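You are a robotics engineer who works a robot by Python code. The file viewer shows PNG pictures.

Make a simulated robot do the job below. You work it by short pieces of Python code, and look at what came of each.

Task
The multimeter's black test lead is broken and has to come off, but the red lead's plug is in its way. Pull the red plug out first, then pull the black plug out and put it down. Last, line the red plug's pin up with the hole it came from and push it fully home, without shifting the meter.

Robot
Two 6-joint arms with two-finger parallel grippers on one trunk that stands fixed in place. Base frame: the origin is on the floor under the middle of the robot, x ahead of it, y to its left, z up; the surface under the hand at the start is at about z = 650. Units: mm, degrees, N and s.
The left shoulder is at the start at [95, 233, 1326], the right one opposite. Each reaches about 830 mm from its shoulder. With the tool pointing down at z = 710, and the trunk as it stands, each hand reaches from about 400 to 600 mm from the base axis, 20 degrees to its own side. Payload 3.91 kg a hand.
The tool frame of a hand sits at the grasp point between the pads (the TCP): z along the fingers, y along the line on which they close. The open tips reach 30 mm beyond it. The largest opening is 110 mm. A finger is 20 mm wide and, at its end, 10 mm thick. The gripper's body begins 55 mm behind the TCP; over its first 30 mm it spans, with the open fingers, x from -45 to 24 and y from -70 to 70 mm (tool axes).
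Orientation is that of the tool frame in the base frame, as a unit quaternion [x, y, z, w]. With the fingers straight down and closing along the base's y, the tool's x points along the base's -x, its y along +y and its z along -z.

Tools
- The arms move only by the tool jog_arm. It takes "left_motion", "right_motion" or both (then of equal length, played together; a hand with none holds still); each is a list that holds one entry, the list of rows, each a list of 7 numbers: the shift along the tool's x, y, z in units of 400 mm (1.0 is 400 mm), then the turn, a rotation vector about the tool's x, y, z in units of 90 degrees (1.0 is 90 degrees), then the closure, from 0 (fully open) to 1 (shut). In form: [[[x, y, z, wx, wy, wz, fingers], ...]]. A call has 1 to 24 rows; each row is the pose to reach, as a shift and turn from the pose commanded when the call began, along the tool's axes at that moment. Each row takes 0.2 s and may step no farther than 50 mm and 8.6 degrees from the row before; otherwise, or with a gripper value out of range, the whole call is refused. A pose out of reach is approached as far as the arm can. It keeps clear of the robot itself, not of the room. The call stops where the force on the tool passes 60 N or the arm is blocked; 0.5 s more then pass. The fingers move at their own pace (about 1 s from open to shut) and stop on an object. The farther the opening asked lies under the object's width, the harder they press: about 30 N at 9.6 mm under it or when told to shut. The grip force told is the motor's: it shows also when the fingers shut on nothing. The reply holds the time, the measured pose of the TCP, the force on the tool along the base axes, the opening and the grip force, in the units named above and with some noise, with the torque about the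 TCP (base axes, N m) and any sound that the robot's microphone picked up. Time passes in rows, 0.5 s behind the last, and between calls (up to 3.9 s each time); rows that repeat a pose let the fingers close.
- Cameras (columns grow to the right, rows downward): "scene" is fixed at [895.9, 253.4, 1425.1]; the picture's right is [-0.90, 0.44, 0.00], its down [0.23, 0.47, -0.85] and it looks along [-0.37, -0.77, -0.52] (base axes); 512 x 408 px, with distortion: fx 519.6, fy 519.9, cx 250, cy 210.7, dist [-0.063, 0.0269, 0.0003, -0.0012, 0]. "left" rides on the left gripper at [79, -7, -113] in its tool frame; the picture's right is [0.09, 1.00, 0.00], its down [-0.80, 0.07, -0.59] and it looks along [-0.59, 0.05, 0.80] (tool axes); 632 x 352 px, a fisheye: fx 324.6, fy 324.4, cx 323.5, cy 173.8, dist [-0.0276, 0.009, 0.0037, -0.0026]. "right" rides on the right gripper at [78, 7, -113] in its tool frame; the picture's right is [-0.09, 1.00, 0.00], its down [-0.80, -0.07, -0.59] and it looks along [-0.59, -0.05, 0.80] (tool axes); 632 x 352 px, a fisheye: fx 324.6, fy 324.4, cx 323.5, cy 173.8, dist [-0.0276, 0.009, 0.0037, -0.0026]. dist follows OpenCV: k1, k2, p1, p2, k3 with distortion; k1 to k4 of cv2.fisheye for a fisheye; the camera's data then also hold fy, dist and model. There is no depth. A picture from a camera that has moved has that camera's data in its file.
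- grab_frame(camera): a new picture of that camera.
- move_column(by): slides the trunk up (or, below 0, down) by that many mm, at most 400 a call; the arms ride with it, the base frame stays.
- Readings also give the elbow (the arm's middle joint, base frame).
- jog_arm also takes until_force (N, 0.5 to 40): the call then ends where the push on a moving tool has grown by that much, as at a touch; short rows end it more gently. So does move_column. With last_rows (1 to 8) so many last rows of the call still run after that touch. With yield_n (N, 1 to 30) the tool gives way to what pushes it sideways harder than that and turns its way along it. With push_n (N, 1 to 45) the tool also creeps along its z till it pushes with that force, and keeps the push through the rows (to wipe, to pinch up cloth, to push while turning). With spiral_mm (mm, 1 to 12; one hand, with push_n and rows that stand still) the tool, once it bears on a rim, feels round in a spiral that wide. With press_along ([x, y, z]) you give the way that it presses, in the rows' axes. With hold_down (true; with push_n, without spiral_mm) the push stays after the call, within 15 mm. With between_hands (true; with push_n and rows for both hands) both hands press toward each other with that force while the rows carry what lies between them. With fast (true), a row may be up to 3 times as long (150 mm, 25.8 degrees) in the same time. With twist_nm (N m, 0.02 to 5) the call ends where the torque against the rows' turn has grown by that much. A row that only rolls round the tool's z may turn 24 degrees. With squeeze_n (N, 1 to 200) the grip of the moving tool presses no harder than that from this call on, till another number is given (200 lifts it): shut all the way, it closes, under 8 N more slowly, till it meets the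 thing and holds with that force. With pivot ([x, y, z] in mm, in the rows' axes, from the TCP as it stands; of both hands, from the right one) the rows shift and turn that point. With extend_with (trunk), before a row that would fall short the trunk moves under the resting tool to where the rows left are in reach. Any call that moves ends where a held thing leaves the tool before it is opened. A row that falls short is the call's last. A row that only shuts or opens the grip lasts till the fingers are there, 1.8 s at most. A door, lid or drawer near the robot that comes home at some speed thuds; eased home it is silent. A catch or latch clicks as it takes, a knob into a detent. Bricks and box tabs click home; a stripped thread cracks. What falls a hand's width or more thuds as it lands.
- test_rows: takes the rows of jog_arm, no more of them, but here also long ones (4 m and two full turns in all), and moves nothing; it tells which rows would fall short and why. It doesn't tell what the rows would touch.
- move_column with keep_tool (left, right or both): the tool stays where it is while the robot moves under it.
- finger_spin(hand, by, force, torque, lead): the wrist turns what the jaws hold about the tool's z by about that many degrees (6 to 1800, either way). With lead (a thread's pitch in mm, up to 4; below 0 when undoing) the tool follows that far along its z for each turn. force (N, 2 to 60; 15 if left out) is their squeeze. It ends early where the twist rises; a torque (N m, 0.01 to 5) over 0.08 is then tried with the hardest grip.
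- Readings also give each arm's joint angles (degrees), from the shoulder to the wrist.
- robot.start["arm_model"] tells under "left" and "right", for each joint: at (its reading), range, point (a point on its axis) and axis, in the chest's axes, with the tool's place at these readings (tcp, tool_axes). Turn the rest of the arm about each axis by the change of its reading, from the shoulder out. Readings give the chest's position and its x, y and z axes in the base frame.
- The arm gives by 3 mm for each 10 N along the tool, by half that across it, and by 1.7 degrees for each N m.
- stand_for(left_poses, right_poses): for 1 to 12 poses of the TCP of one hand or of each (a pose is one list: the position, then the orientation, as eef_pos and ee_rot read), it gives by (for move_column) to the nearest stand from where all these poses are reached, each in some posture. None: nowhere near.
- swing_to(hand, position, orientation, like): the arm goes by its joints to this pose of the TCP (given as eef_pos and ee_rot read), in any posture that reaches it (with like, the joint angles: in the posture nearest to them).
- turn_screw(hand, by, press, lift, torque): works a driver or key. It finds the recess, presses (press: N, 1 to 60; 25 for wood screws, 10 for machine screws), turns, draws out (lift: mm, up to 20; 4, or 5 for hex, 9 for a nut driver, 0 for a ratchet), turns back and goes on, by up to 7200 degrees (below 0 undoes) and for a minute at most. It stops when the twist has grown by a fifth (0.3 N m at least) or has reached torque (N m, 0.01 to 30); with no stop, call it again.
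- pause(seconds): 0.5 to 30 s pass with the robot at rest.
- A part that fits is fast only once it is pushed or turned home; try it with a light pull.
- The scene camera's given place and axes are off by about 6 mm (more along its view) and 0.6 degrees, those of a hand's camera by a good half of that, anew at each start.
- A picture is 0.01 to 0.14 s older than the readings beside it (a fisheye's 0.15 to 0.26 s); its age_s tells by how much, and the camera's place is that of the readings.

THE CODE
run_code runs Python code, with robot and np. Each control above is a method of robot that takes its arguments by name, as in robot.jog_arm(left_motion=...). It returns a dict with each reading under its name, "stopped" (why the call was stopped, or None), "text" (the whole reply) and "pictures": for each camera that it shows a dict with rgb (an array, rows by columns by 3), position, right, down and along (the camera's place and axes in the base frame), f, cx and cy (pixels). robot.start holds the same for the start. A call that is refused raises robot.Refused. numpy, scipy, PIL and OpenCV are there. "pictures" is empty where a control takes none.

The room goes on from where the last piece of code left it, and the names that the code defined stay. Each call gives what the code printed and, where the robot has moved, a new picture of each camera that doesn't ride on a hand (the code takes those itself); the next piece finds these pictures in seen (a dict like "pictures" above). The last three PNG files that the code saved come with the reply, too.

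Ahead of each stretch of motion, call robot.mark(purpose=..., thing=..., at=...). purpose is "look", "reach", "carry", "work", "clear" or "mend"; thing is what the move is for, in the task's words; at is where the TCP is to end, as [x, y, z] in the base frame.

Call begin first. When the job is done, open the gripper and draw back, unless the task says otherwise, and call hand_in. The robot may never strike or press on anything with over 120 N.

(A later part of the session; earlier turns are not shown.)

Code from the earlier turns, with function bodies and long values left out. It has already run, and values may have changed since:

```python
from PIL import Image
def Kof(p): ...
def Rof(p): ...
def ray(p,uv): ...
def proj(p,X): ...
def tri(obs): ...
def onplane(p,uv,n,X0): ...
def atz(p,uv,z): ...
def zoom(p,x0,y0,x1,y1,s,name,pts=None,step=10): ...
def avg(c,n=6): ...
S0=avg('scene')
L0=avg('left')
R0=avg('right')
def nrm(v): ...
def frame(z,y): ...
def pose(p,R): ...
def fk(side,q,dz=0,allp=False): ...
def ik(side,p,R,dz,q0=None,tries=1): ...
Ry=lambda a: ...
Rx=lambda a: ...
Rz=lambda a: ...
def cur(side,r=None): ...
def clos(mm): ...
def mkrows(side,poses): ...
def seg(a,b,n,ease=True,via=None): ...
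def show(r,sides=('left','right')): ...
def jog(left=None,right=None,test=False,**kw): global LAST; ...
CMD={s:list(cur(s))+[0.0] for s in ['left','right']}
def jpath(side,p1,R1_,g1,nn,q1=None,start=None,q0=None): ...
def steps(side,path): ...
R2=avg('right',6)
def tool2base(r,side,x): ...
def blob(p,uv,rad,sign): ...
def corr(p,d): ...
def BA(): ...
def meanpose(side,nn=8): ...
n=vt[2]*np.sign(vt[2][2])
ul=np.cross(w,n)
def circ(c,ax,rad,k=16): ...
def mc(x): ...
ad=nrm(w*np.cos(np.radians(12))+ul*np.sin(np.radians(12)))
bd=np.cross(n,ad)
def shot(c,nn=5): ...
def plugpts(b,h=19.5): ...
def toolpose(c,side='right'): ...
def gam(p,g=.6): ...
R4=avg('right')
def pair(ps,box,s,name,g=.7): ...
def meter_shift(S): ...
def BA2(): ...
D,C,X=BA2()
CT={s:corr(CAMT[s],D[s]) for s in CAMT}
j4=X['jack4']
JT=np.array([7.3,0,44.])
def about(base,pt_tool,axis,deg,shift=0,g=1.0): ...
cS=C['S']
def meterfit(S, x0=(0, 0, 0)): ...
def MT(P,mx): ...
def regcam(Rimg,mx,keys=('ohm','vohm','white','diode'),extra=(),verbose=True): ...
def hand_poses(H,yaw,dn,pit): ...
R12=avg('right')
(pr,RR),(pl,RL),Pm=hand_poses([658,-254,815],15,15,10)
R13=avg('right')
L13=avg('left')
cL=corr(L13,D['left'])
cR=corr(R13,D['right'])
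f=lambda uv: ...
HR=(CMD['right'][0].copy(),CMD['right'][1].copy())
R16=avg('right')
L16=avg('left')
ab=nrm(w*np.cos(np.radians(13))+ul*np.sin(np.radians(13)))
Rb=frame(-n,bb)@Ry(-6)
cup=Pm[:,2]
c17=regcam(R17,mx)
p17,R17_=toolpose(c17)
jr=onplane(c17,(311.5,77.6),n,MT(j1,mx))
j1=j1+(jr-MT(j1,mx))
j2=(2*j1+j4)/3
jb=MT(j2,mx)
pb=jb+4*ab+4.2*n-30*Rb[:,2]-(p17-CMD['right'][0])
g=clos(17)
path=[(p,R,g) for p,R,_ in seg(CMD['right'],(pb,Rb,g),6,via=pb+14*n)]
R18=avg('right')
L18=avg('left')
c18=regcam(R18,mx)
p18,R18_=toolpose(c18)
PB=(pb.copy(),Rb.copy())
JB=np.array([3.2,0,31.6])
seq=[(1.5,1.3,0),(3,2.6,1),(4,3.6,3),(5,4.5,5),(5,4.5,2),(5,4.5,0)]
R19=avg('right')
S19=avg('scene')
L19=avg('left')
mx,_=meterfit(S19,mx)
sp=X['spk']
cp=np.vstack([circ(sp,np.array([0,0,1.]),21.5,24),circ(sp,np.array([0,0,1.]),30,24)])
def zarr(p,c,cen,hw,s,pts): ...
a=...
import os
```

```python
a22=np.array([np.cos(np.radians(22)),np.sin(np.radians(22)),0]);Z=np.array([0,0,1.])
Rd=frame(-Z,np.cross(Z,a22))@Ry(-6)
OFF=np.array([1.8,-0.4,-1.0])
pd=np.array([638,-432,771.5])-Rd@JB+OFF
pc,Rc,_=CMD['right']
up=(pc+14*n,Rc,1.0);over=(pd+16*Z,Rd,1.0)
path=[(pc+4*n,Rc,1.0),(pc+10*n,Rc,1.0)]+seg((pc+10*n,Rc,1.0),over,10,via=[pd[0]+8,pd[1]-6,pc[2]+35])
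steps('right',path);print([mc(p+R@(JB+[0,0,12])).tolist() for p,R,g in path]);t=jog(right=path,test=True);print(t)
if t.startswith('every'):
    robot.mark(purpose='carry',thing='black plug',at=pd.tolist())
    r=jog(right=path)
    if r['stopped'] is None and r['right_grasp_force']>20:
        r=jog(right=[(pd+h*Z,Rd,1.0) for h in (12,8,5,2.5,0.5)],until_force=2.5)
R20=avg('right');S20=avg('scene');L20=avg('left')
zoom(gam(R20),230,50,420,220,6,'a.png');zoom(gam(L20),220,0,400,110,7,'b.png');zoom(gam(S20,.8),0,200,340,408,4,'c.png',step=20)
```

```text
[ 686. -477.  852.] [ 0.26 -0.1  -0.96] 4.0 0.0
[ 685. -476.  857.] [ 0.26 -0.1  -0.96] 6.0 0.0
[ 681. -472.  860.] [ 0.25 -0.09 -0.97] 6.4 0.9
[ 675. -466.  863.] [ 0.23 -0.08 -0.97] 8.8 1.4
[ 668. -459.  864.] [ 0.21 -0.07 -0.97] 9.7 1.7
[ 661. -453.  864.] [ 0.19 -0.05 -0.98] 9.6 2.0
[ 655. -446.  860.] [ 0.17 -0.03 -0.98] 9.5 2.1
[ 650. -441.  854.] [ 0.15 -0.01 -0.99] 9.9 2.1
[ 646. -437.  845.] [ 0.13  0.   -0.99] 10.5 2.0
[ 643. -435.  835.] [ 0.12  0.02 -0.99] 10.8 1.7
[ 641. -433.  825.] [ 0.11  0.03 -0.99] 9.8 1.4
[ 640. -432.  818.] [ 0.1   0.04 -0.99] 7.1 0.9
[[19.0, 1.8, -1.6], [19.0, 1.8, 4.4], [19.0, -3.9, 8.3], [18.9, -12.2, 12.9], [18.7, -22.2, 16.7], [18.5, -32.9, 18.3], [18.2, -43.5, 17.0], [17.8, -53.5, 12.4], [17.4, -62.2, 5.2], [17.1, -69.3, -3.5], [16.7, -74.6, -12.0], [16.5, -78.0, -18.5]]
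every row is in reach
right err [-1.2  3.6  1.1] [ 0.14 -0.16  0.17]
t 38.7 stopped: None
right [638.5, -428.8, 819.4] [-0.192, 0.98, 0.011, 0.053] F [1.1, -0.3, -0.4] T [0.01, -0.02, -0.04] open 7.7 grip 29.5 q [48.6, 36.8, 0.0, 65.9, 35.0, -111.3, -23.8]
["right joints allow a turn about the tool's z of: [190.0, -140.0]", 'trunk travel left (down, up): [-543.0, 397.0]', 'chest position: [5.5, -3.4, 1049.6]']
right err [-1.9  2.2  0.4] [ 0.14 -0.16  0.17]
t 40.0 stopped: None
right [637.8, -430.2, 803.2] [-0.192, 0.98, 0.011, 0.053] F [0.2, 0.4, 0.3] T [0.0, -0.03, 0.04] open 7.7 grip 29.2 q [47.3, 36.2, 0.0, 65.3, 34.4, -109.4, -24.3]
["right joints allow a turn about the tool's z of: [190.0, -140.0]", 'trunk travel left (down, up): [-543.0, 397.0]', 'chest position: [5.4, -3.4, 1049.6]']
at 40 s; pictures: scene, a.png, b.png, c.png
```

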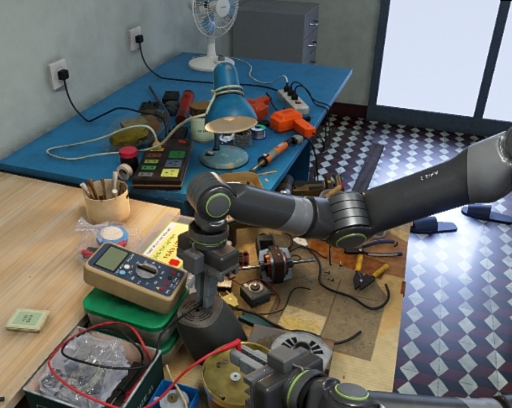

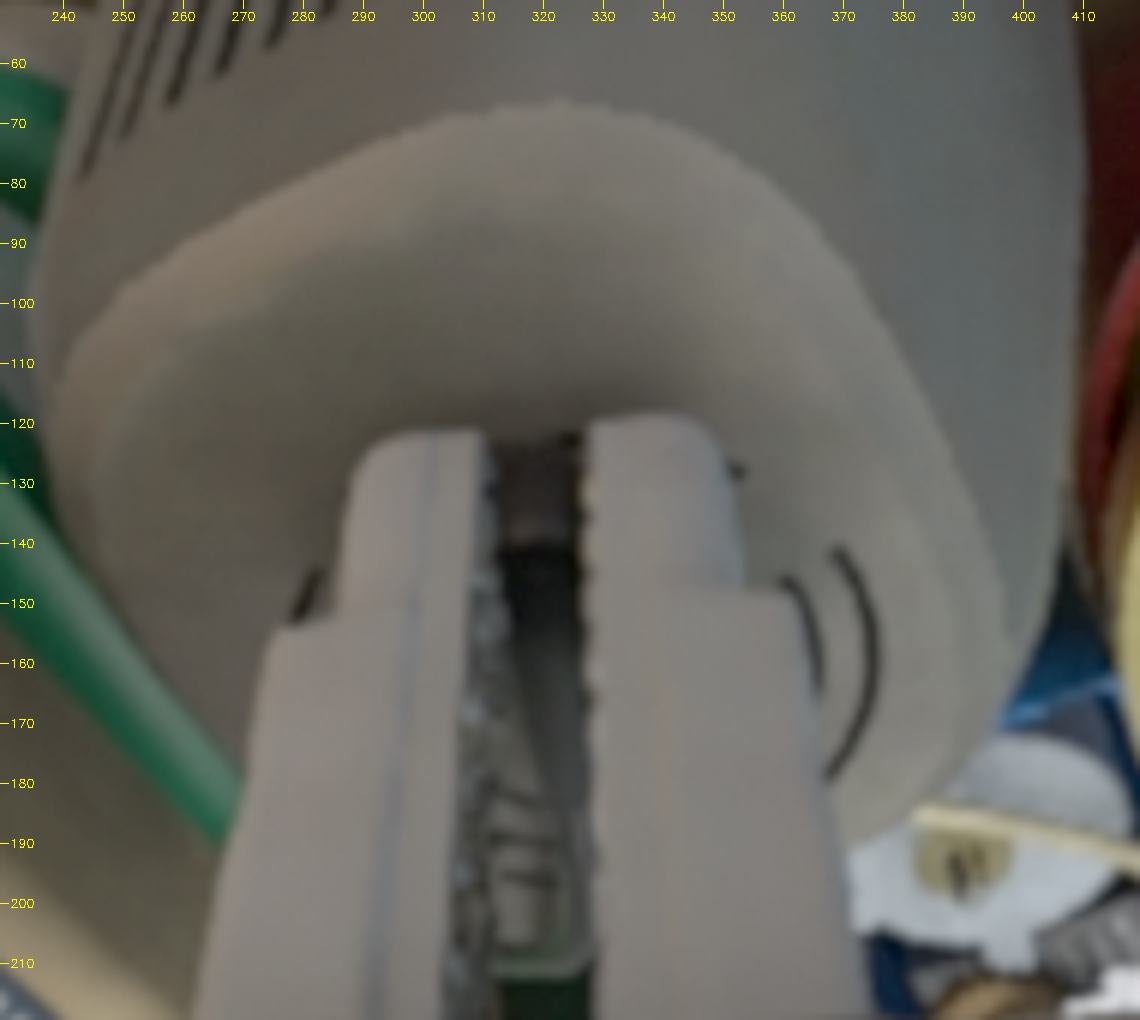

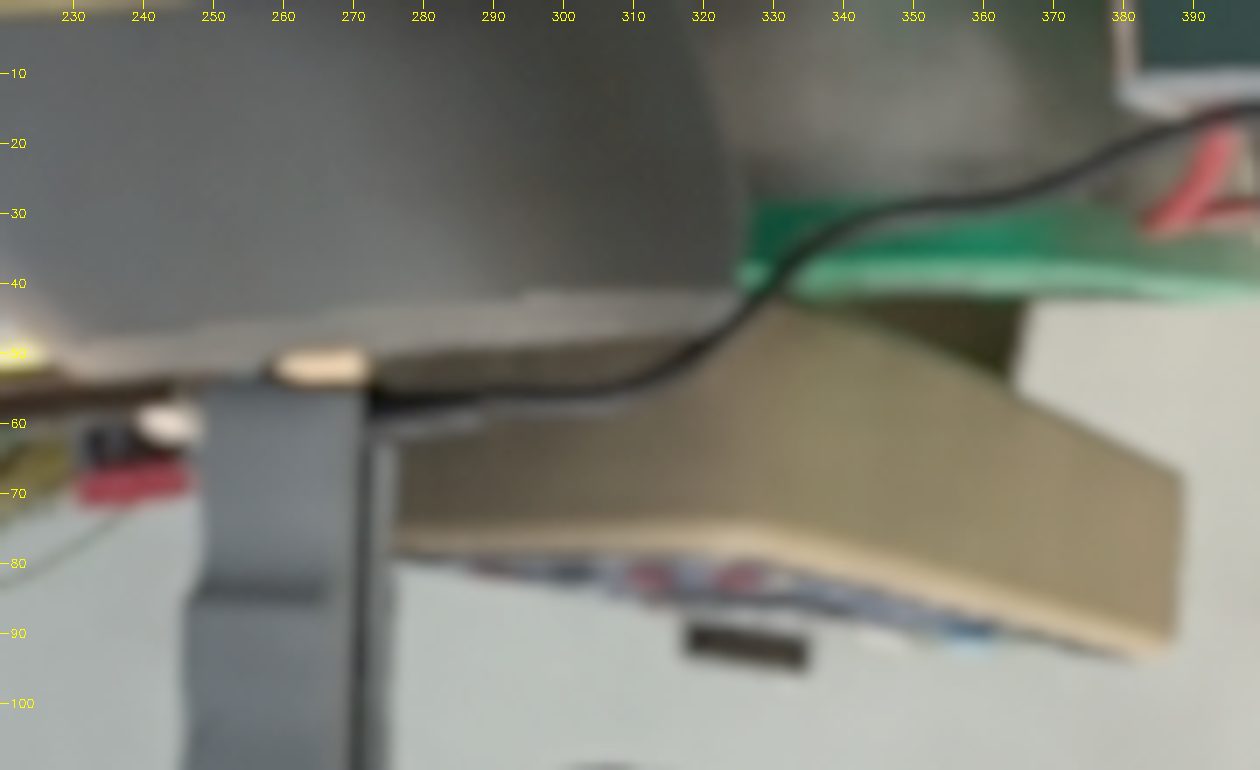

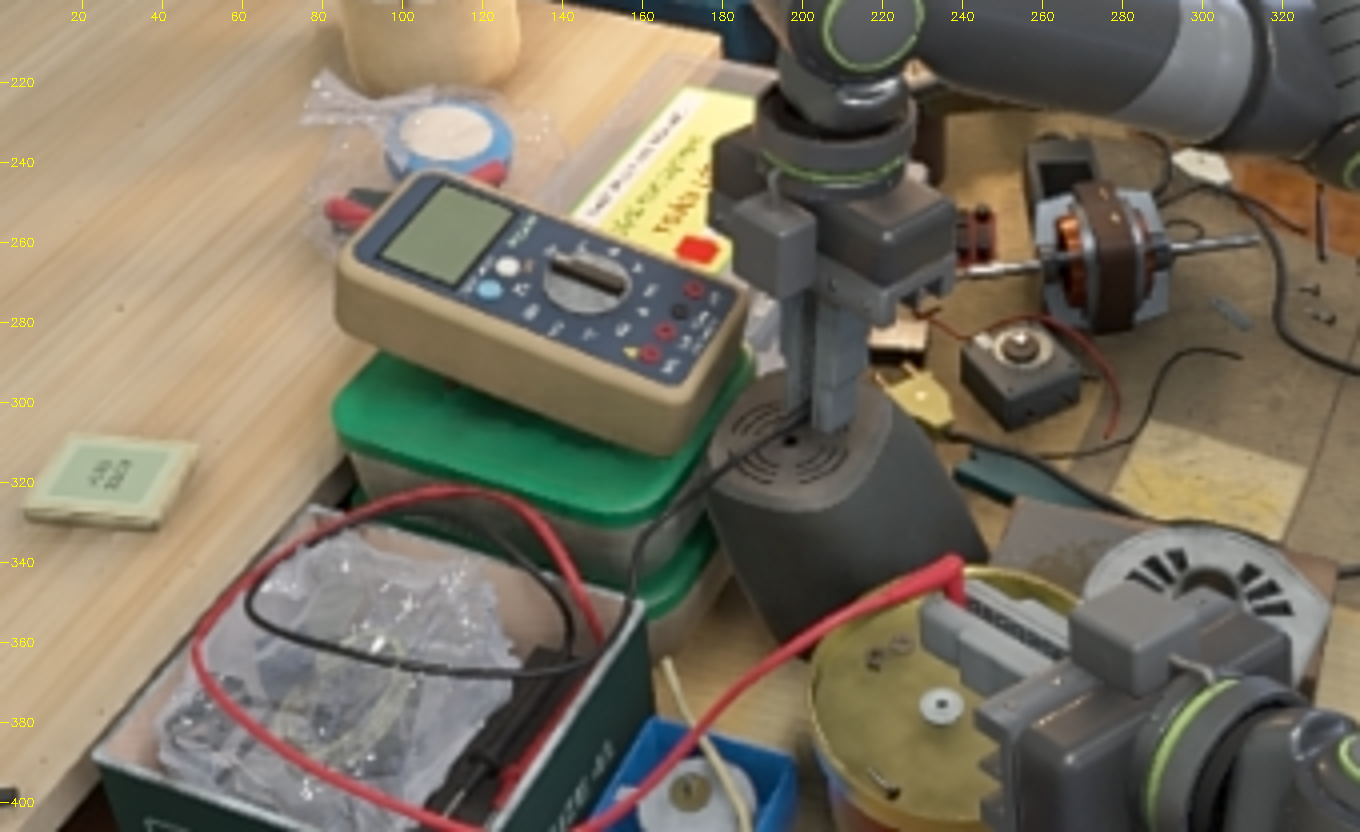

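```python
pc,Rc,_=CMD['right'];g=clos(22)
robot.mark(purpose='clear',thing='black plug',at=(pc+20*Z).tolist())
r=jog(right=[(pc,Rc,g)])
up1=(pc+18*Z,Rc,g)
jp=jpath('right',HR[0]+20*cup,HR[1],g,12,start=up1)
jp=[(p+Z*8*np.sin(np.pi*((i+1)/12)**2),R,g) for i,(p,R,_) in enumerate(jp)]
path=[(pc+5*Z,Rc,g),(pc+12*Z,Rc,g),up1]+jp
Hb=HR[0]+HR[1]@JT
print([(Pm.T@(p+R@[10,21,30]-Hb)).round().tolist() for p,R,_ in path[-6:]])
t=jog(right=path,test=True);print(t)
if t.startswith('every'):
    robot.mark(purpose='reach',thing='red plug',at=HR[0].tolist())
    r=jog(right=path);show(r,['left'])
R21=avg('right');S21=avg('scene');L21=avg('left')
Image.fromarray(gam(R21)).resize((1264,704),Image.BICUBIC).save('a.png');zoom(gam(L21),220,20,400,210,6,'b.png');zoom(gam(S21,.8),60,220,300,400,5,'c.png',step=20)
```

```text
right err [-2.   1.7  0.4] [ 0.25 -0.14  0.18]
t 40.8 stopped: None
right [637.7, -430.7, 803.2] [-0.192, 0.98, 0.012, 0.053] F [0.0, 0.3, -0.3] T [0.01, -0.02, -0.02] open 21.5 grip 0.2 q [47.3, 36.2, 0.0, 65.2, 34.5, -109.4, -24.3]
["right joints allow a turn about the tool's z of: [190.0, -140.0]", 'trunk travel left (down, up): [-543.0, 397.0]', 'chest position: [5.4, -3.4, 1049.5]']
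ik 0.0 [  50.   36.    0.   62.   34. -110.  -25.] 0.0 [  50.   28.    0.   80.   47. -110.    5.]
[[-21.0, -46.0, 33.0], [-15.0, -28.0, 35.0], [-11.0, -11.0, 36.0], [-8.0, 3.0, 37.0], [-6.0, 14.0, 36.0], [-5.0, 21.0, 33.0]]
every row is in reach
right err [-2.   0.6  2.7] [-0.32 -0.05 -0.05]
t 44.2 stopped: None
right [649.0, -272.3, 879.1] [-0.105, 0.971, 0.147, 0.154] F [0.6, -0.8, -0.4] T [0.0, -0.01, 0.02] open 21.5 grip 0.1 q [49.6, 27.7, 0.0, 82.7, 47.2, -110.8, 6.8]
["right joints allow a turn about the tool's z of: [160.0, -170.0]", 'trunk travel left (down, up): [-543.0, 397.0]', 'chest position: [4.8, -1.9, 1049.4]']
t 44.2 stopped: None
left [648.8, -231.3, 823.4] [0.524, 0.594, -0.337, 0.509] F [0.1, -0.1, 0.2] T [0.02, 0.0, 0.04] open 6.9 grip 30.1 q [53.7, -20.2, 0.0, 45.7, 58.0, -52.9, -76.6]
["right joints allow a turn about the tool's z of: [160.0, -170.0]", 'trunk travel left (down, up): [-543.0, 397.0]', 'chest position: [4.8, -1.9, 1049.4]']
at 44 s; pictures: scene, a.png, b.png, c.png
```

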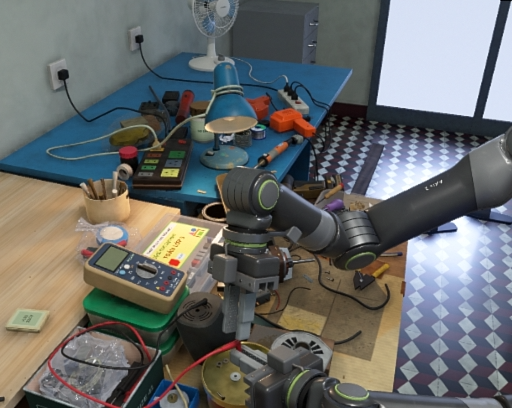

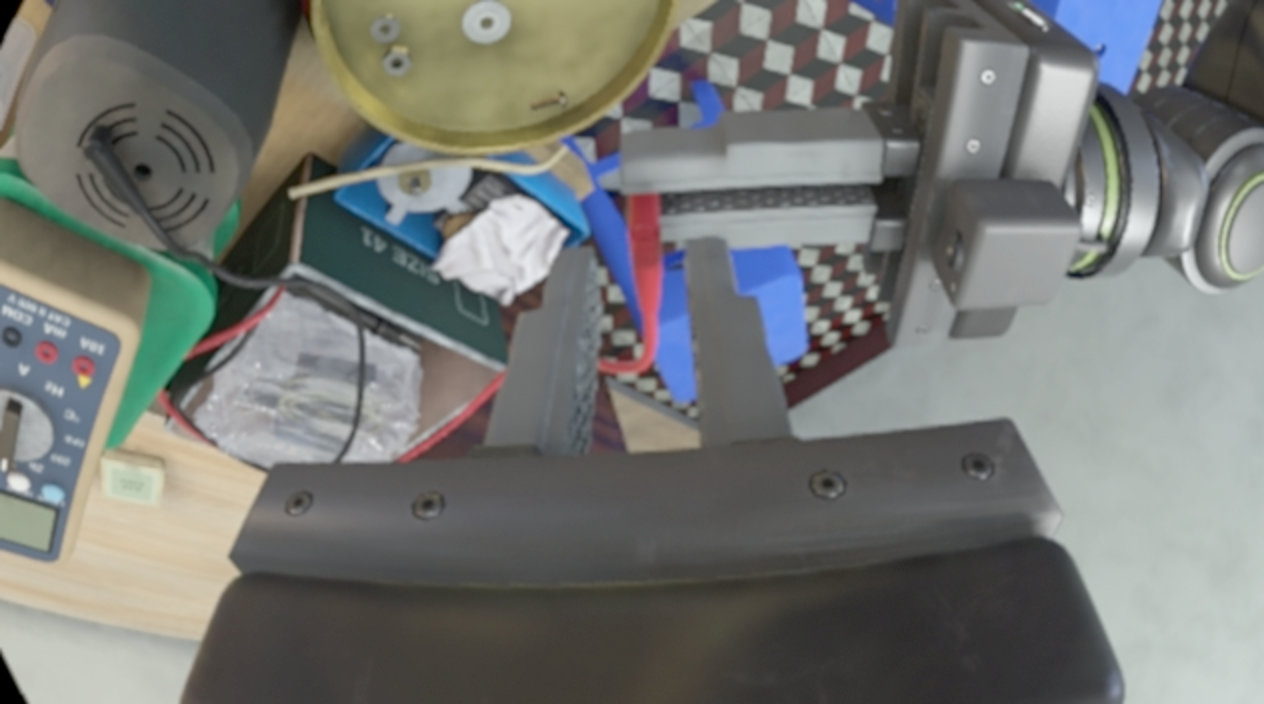

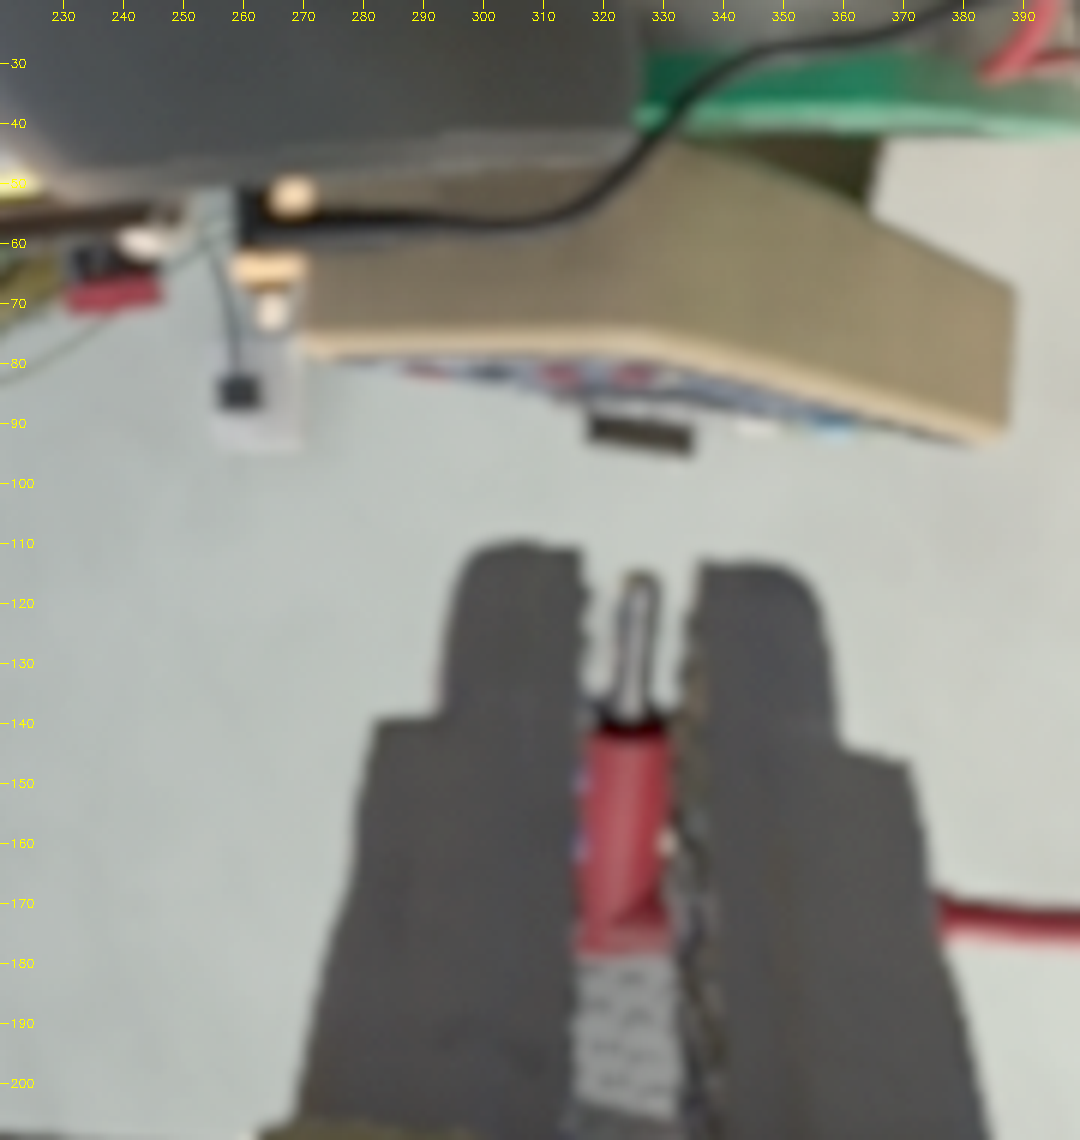

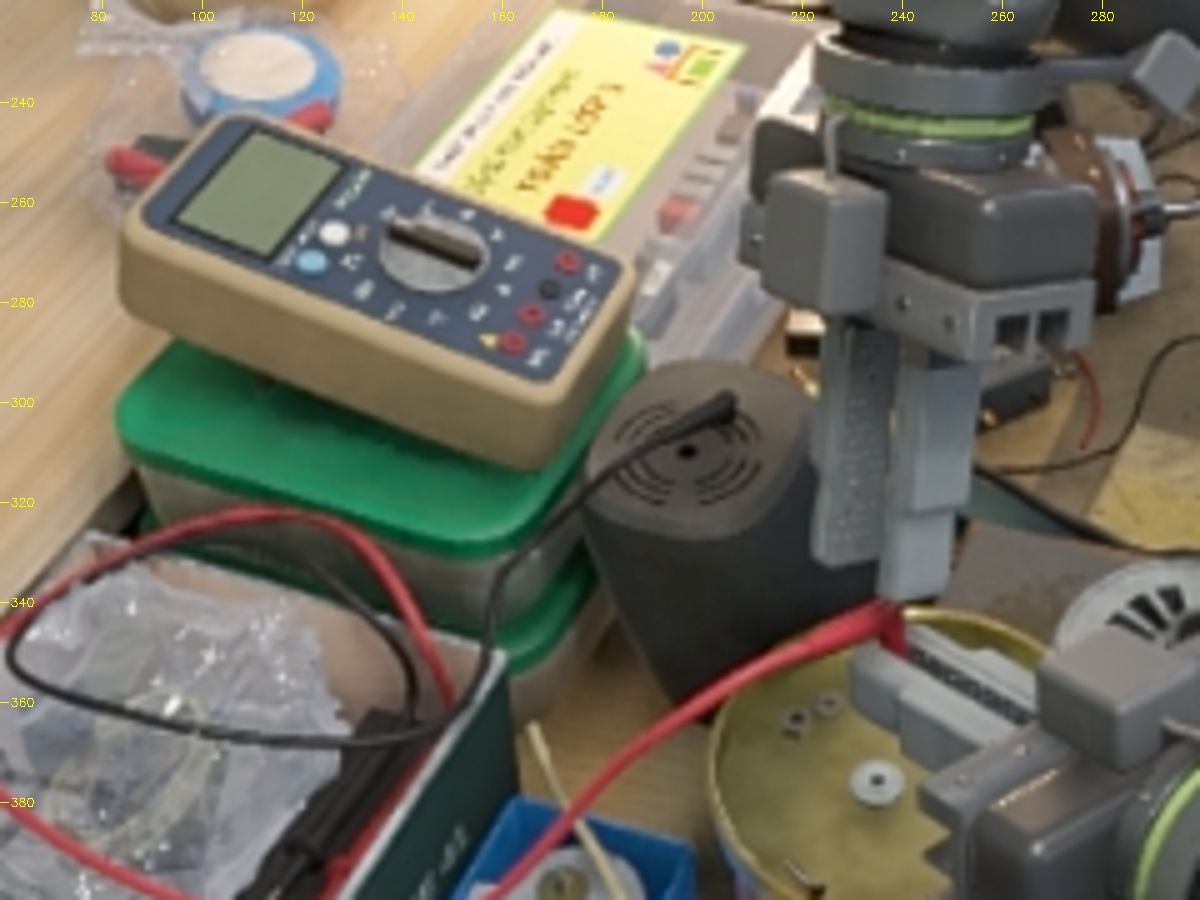

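```python
r=jog(right=seg(CMD['right'],(HR[0],HR[1],g),5))
R22=avg('right');L22=avg('left')
pair([L16,L22],(280,90,380,190),7,'a.png');pair([R16,R22],(275,90,375,200),7,'b.png')
```

```text
right err [-0.7  2.1  0.7] [-0.32 -0.05 -0.05]
t 45.7 stopped: None
right [652.3, -265.0, 858.0] [-0.105, 0.971, 0.147, 0.154] F [-0.3, 0.5, -0.2] T [-0.01, 0.01, -0.02] open 21.5 grip 0.1 q [48.2, 26.0, 0.0, 81.8, 45.2, -109.0, 5.5]
["right joints allow a turn about the tool's z of: [160.0, -170.0]", 'trunk travel left (down, up): [-543.0, 397.0]', 'chest position: [4.8, -1.9, 1049.4]']
at 46 s; pictures: scene, a.png, b.png
```

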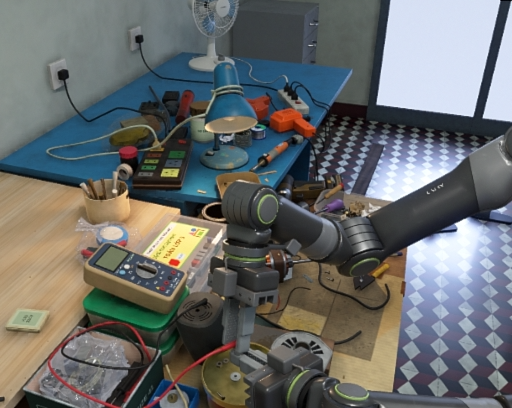

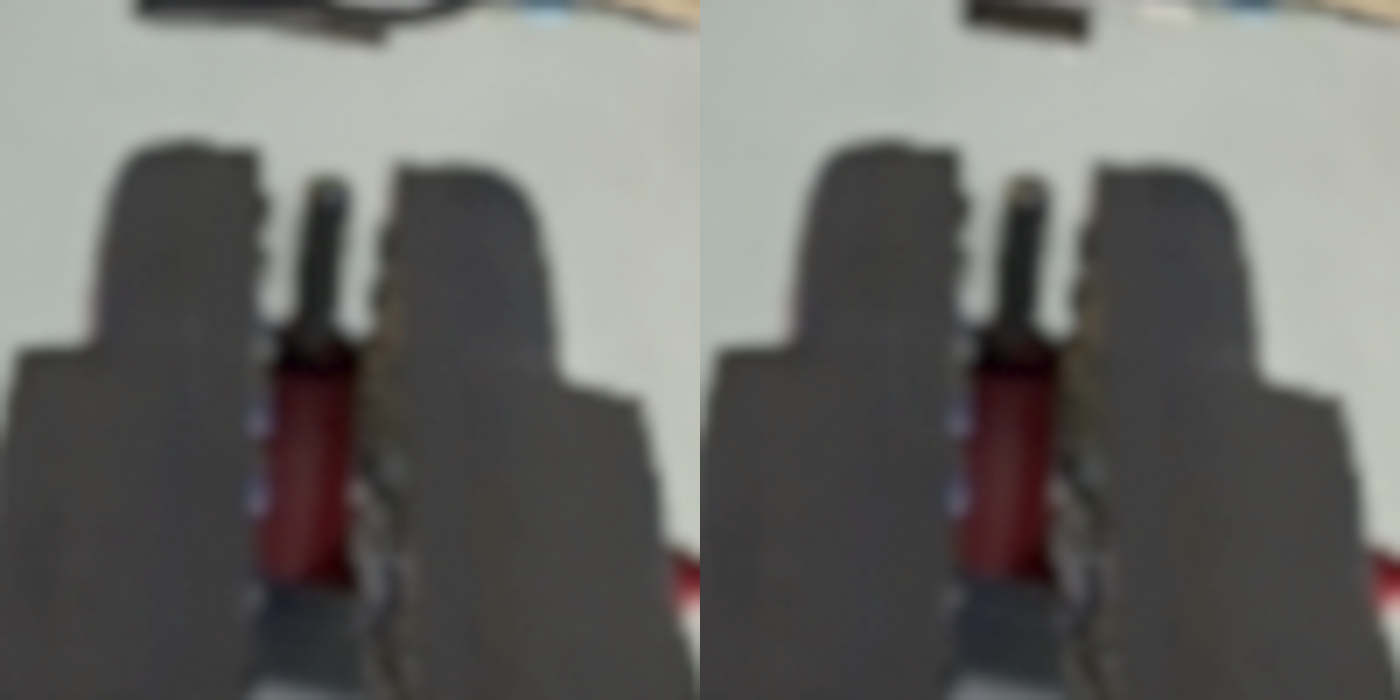

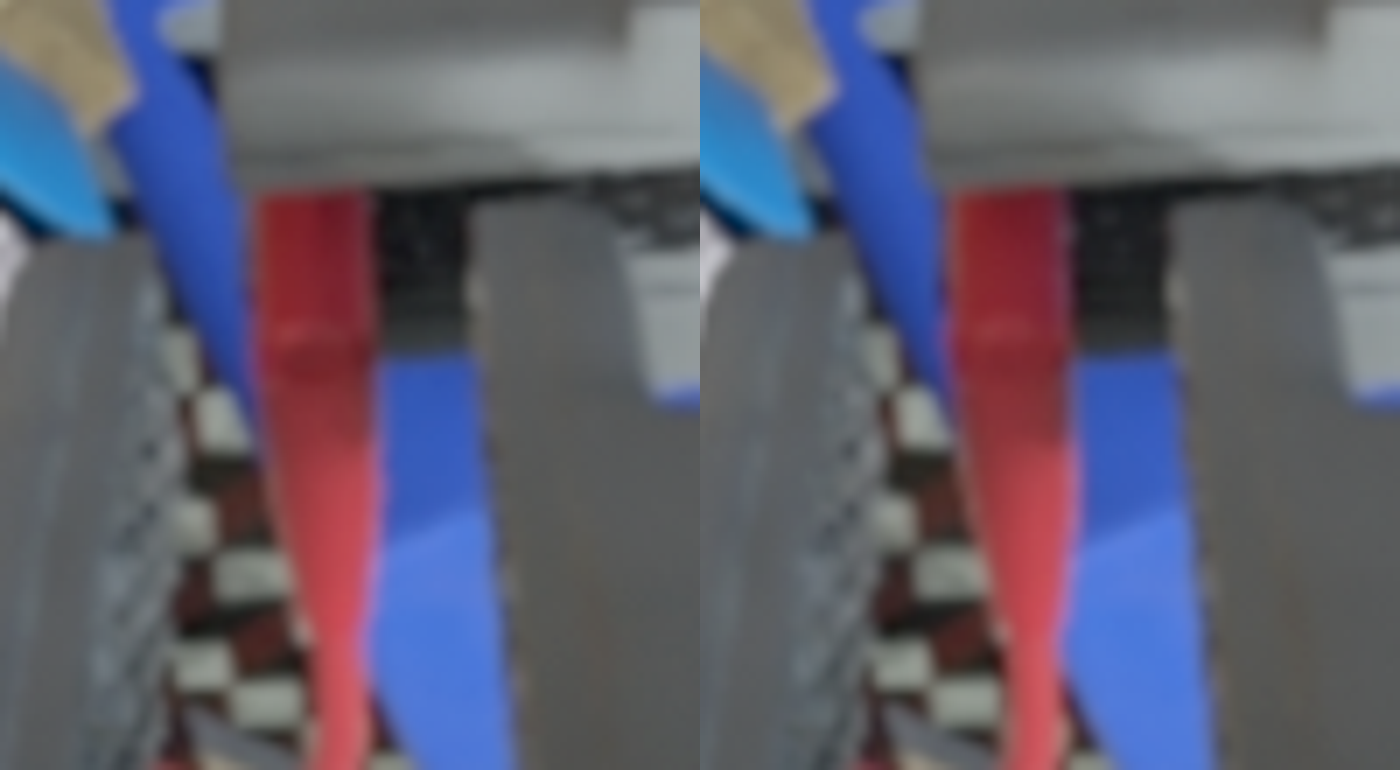

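```python
r=jog(right=[(HR[0],HR[1],1.0)])
if r['right_grasp_force']>20 and 5<r['right_opening']<10:
    pc,Rc,_=CMD['left']
    robot.mark(purpose='clear',thing='red plug',at=pc.tolist())
    r=jog(left=[(pc,Rc,clos(36))]);show(r,['right'])
R23=avg('right');L23=avg('left');S23=avg('scene')
zoom(gam(L23),290,95,380,185,10,'a.png');zoom(gam(R23),275,85,365,190,9,'b.png');pair([R4,R12,R23],(285,80,355,190),7,'c.png')
```

```text
right err [-1.   1.6  0.3] [0.12 0.   0.02]
t 46.5 stopped: None
right [652.0, -265.5, 857.6] [-0.105, 0.971, 0.151, 0.154] F [-0.3, 0.3, -0.2] T [-0.01, -0.03, -0.05] open 8.0 grip 29.9 q [48.1, 26.2, 0.0, 81.8, 45.7, -108.7, 5.6]
["right joints allow a turn about the tool's z of: [160.0, -170.0]", 'trunk travel left (down, up): [-543.0, 397.0]', 'chest position: [4.8, -1.9, 1049.4]']
left err [-1.3  0.6  0.4] [-0.03  0.05  0.11]
t 47.5 stopped: None
left [649.1, -231.6, 824.1] [0.525, 0.595, -0.336, 0.508] F [0.7, -0.1, -0.3] T [0.0, -0.01, 0.0] open 35.9 grip 0.0 q [53.8, -20.2, 0.0, 45.8, 57.9, -52.9, -76.3]
["left joints allow a turn about the tool's z of: [90.0, -250.0]", 'trunk travel left (down, up): [-543.0, 397.0]', 'chest position: [4.8, -1.9, 1049.4]']
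t 47.5 stopped: None
right [652.1, -265.4, 857.7] [-0.106, 0.971, 0.15, 0.155] F [-0.5, -0.5, -0.1] T [-0.03, 0.03, 0.02] open 8.0 grip 30.1 q [48.1, 26.2, 0.0, 81.8, 45.7, -108.7, 5.6]
["left joints allow a turn about the tool's z of: [90.0, -250.0]", 'trunk travel left (down, up): [-543.0, 397.0]', 'chest position: [4.8, -1.9, 1049.4]']
at 48 s; pictures: scene, a.png, b.png, c.png
```

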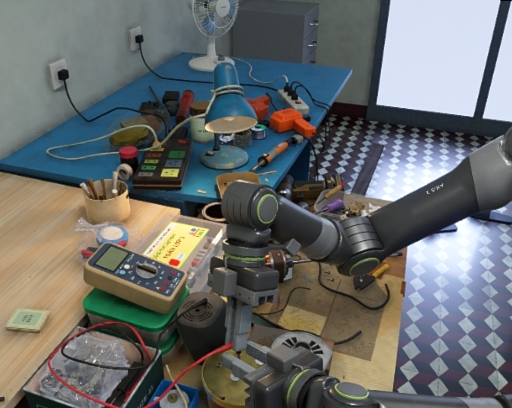

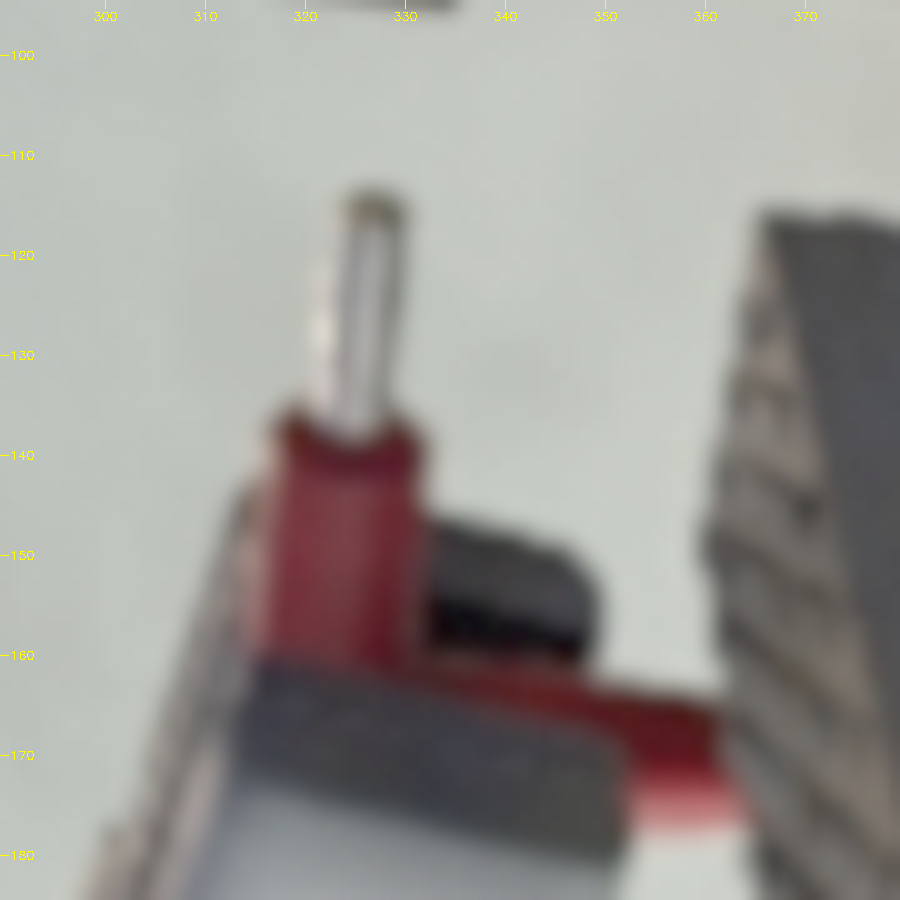

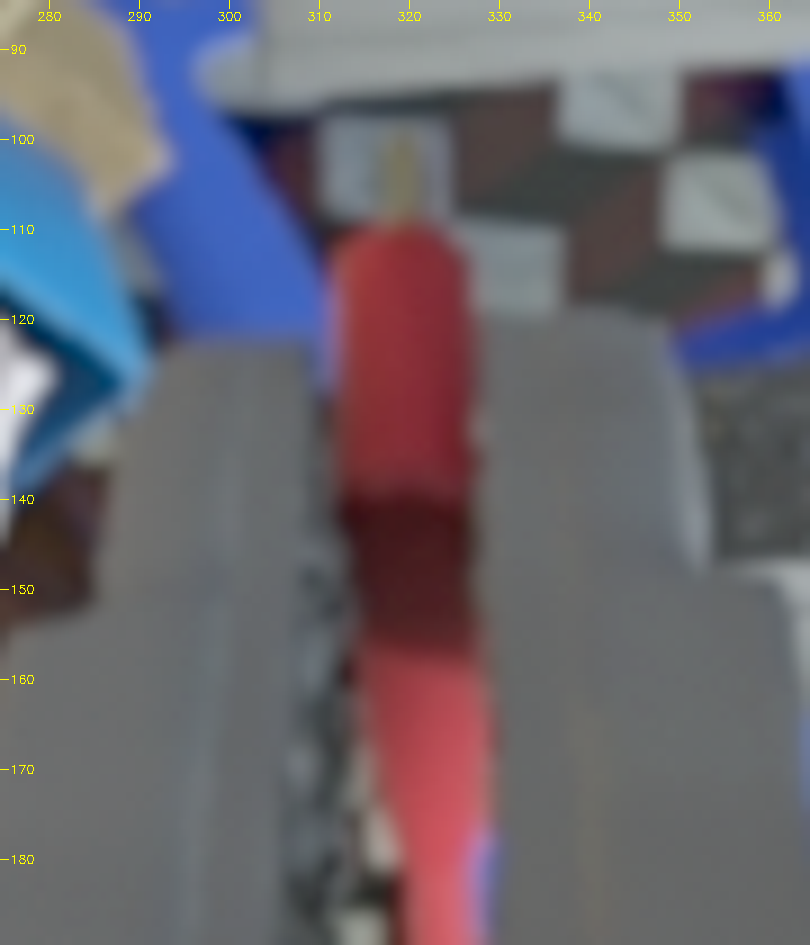

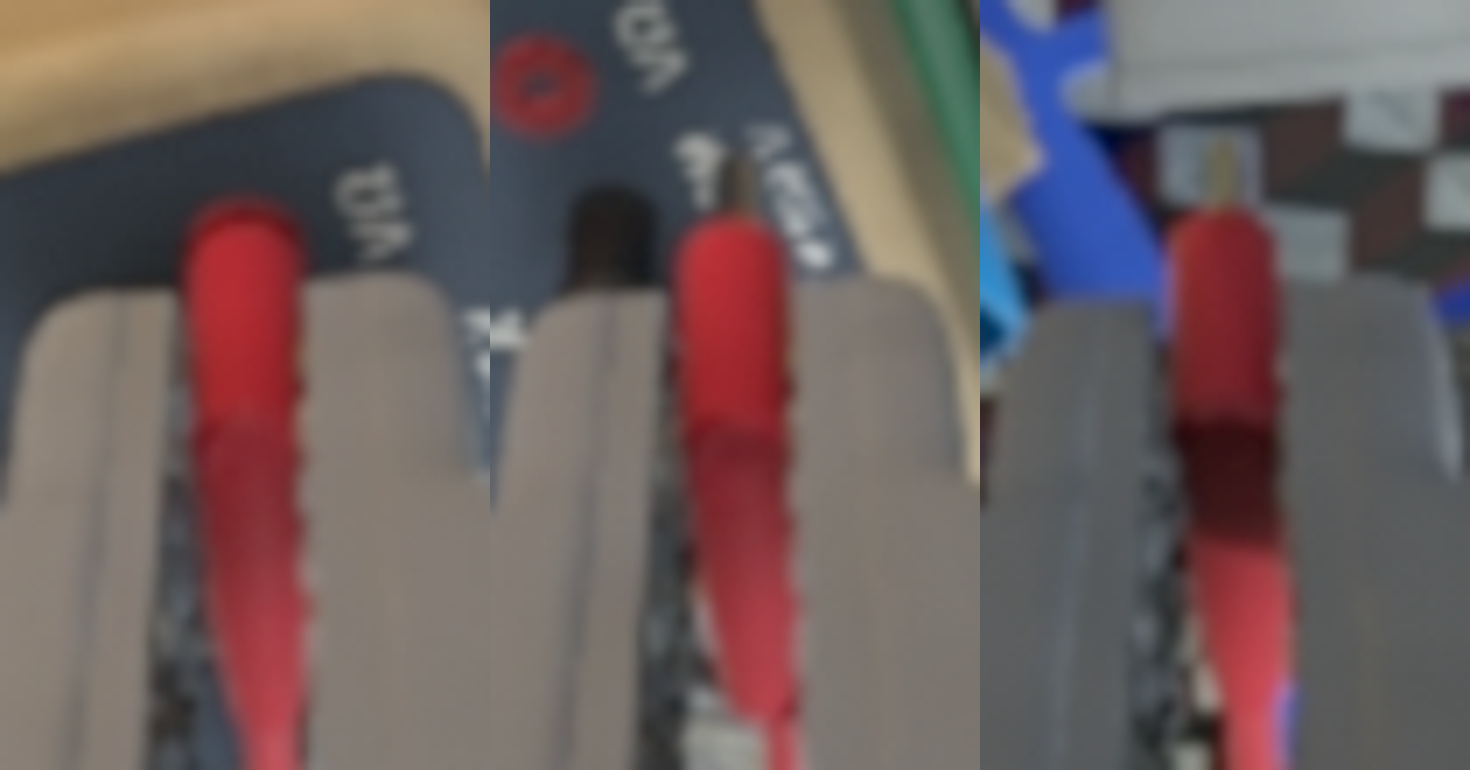

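```python
cL=corr(L23,D['left']);cR=corr(R23,D['right']);pR,RR_=toolpose(cR)
f=lambda uv,y=0:RR_.T@(onplane(cL,uv,RR_[:,1],pR+y*RR_[:,1])-pR)
tipT,botT,upT=f((326.6,113.6)),f((324.3,137.6)),f((322.4,159));e1,e2=f((314,160.5),4),f((352,169),4)
print(tipT,botT,upT,e1,e2)
ang=np.degrees(np.arctan2(*(tipT-upT)[[0,2]]));print(ang)
sh=np.array([0,4,30])-(e1+e2)/2;botT=botT+sh;tipT=tipT+sh;print(botT,proj(CT['right'],[tipT,botT]))
o,d=ray(CT['right'],(319.3,115.2));BT=o+d*(botT[2]-o[2])/d[2];print(BT)
mx,_=meterfit(S21,mx);print(mx)
Q=Rz(mx[2]);n2=Q@n;ad2=Q@ad;bd2=Q@bd;ul2=Q@ul;J=MT(j1,mx)
Ri=frame(-n2,bd2)@Ry(-ang);pi_=J-Ri@BT+OFF
pre=(pi_+19*n2,Ri,1.0)
b=jpath('right',pre[0],Ri,1.0,16)
b=[(p+Z*10*np.sin(np.pi*((i+1)/16)**1.6),R,1.0) for i,(p,R,_) in enumerate(b)]
pc,Rc,gl=CMD['left'];a=seg(CMD['left'],(pc-45*Rc[:,2],Rc,gl),8);a=[(p,R,gl) for p,R,_ in a];a+=[a[-1]]*8
print([(p+R@tipT).round().tolist() for p,R,_ in b]);print([mc(p+R@tipT)[2] for p,R,_ in b])
t=jog(left=a,right=b,test=True);print(t)
```

```text
[ 1.14067769e+01 -2.01028590e-14  5.38962407e+01] [ 8.65873330e+00 -1.67552687e-14  4.17241586e+01] [ 5.93704343e+00 -4.57442528e-14  2.99794580e+01] [10.2387412   4.         30.58585717] [-8.56029107  4.         31.32558584]
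12.881923270229304
[ 7.81950824e+00 -3.23967903e-16  4.07684371e+01] [[320.0178572  100.56580644]
 [320.31722776 114.37640534]]
[ 7.38157262 -0.5807362  40.76843705]
[-2.69028969  0.8842518   2.55624087]
ik 0.0 [  49.   26.    0.   80.   45. -108.    4.] 0.0 [ 50.  44.   0.  64.  38. -98. -43.]
[[659.0, -259.0, 806.0], [662.0, -269.0, 806.0], [665.0, -281.0, 806.0], [668.0, -296.0, 807.0], [671.0, -313.0, 808.0], [674.0, -331.0, 809.0], [676.0, -350.0, 810.0], [678.0, -370.0, 812.0], [679.0, -390.0, 814.0], [680.0, -409.0, 816.0], [680.0, -428.0, 817.0], [680.0, -446.0, 818.0], [679.0, -462.0, 818.0], [678.0, -476.0, 818.0], [677.0, -487.0, 817.0], [676.0, -495.0, 815.0]]
[np.float64(35.2), np.float64(33.3), np.float64(31.2), np.float64(29.1), np.float64(27.0), np.float64(24.9), np.float64(23.1), np.float64(21.4), np.float64(19.9), np.float64(18.5), np.float64(17.0), np.float64(15.3), np.float64(13.3), np.float64(11.0), np.float64(8.3), np.float64(5.4)]
every row is in reach
at 48 s; pictures: scene
```

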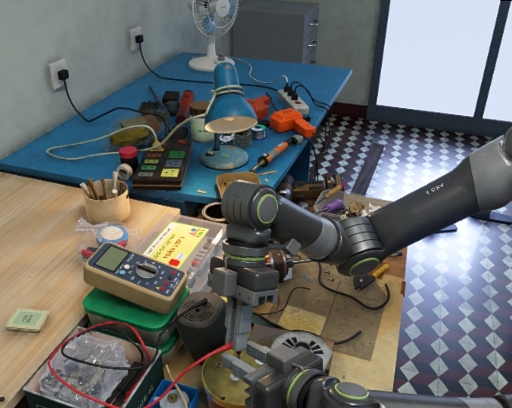

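```python
robot.mark(purpose='carry',thing='red plug',at=pre[0].tolist())
r=jog(left=a,right=b)
R24=avg('right');L24=avg('left');S24=avg('scene')
c24=regcam(R24,mx);p24,R24_=toolpose(c24)
MF2=np.array([ad2,bd2,n2])
print('bottom vs hole',MF2@(p24+R24_@BT-J),'axis',MF2@(R24_@[np.sin(np.radians(ang)),0,np.cos(np.radians(ang))]))
zoom(gam(R24),275,60,365,160,10,'a.png',pts=proj(c24,[J+n2*h for h in (0,6,19)]));zoom(gam(L24),255,55,345,125,12,'b.png');zoom(gam(S24),145,235,205,295,15,'c.png',pts=proj(cS,[J+n2*h for h in (0,6,19)]))
```

```text
left err [-0.1  1.   1.1] [-0.02  0.03  0.24]
right err [-2.4  1.6  2.3] [ 0.08  0.17 -0.28]
t 51.2 stopped: None
left [639.1, -189.2, 836.5] [0.524, 0.595, -0.335, 0.508] F [0.8, 0.1, 0.3] T [-0.02, 0.0, -0.01] open 35.9 grip 0.0 q [47.2, -18.5, 0.0, 60.1, 53.8, -61.1, -70.3]
right [663.5, -486.7, 869.9] [-0.306, 0.935, -0.061, 0.166] F [-0.5, -0.3, -0.2] T [0.0, 0.05, 0.0] open 8.0 grip 29.7 q [49.1, 44.1, 0.0, 66.5, 38.7, -99.4, -41.0]
["left joints allow a turn about the tool's z of: [100.0, -240.0]", "right joints allow a turn about the tool's z of: [210.0, -130.0]", 'trunk travel left (down, up): [-543.0, 397.0]', 'chest position: [4.8, -3.0, 1048.3]']
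reg [-0.06 -0.04 -0.13  0.   -0.15 -0.13] [ 0.4 -0.3  0.  -0.  -1.4 -0.7 -0.2  0.3  1.   2.1]
bottom vs hole [-1.34906827  0.78810802 19.56338231] axis [-0.003878    0.00760702 -0.99996355]
at 51 s; pictures: scene, a.png, b.png, c.png
```

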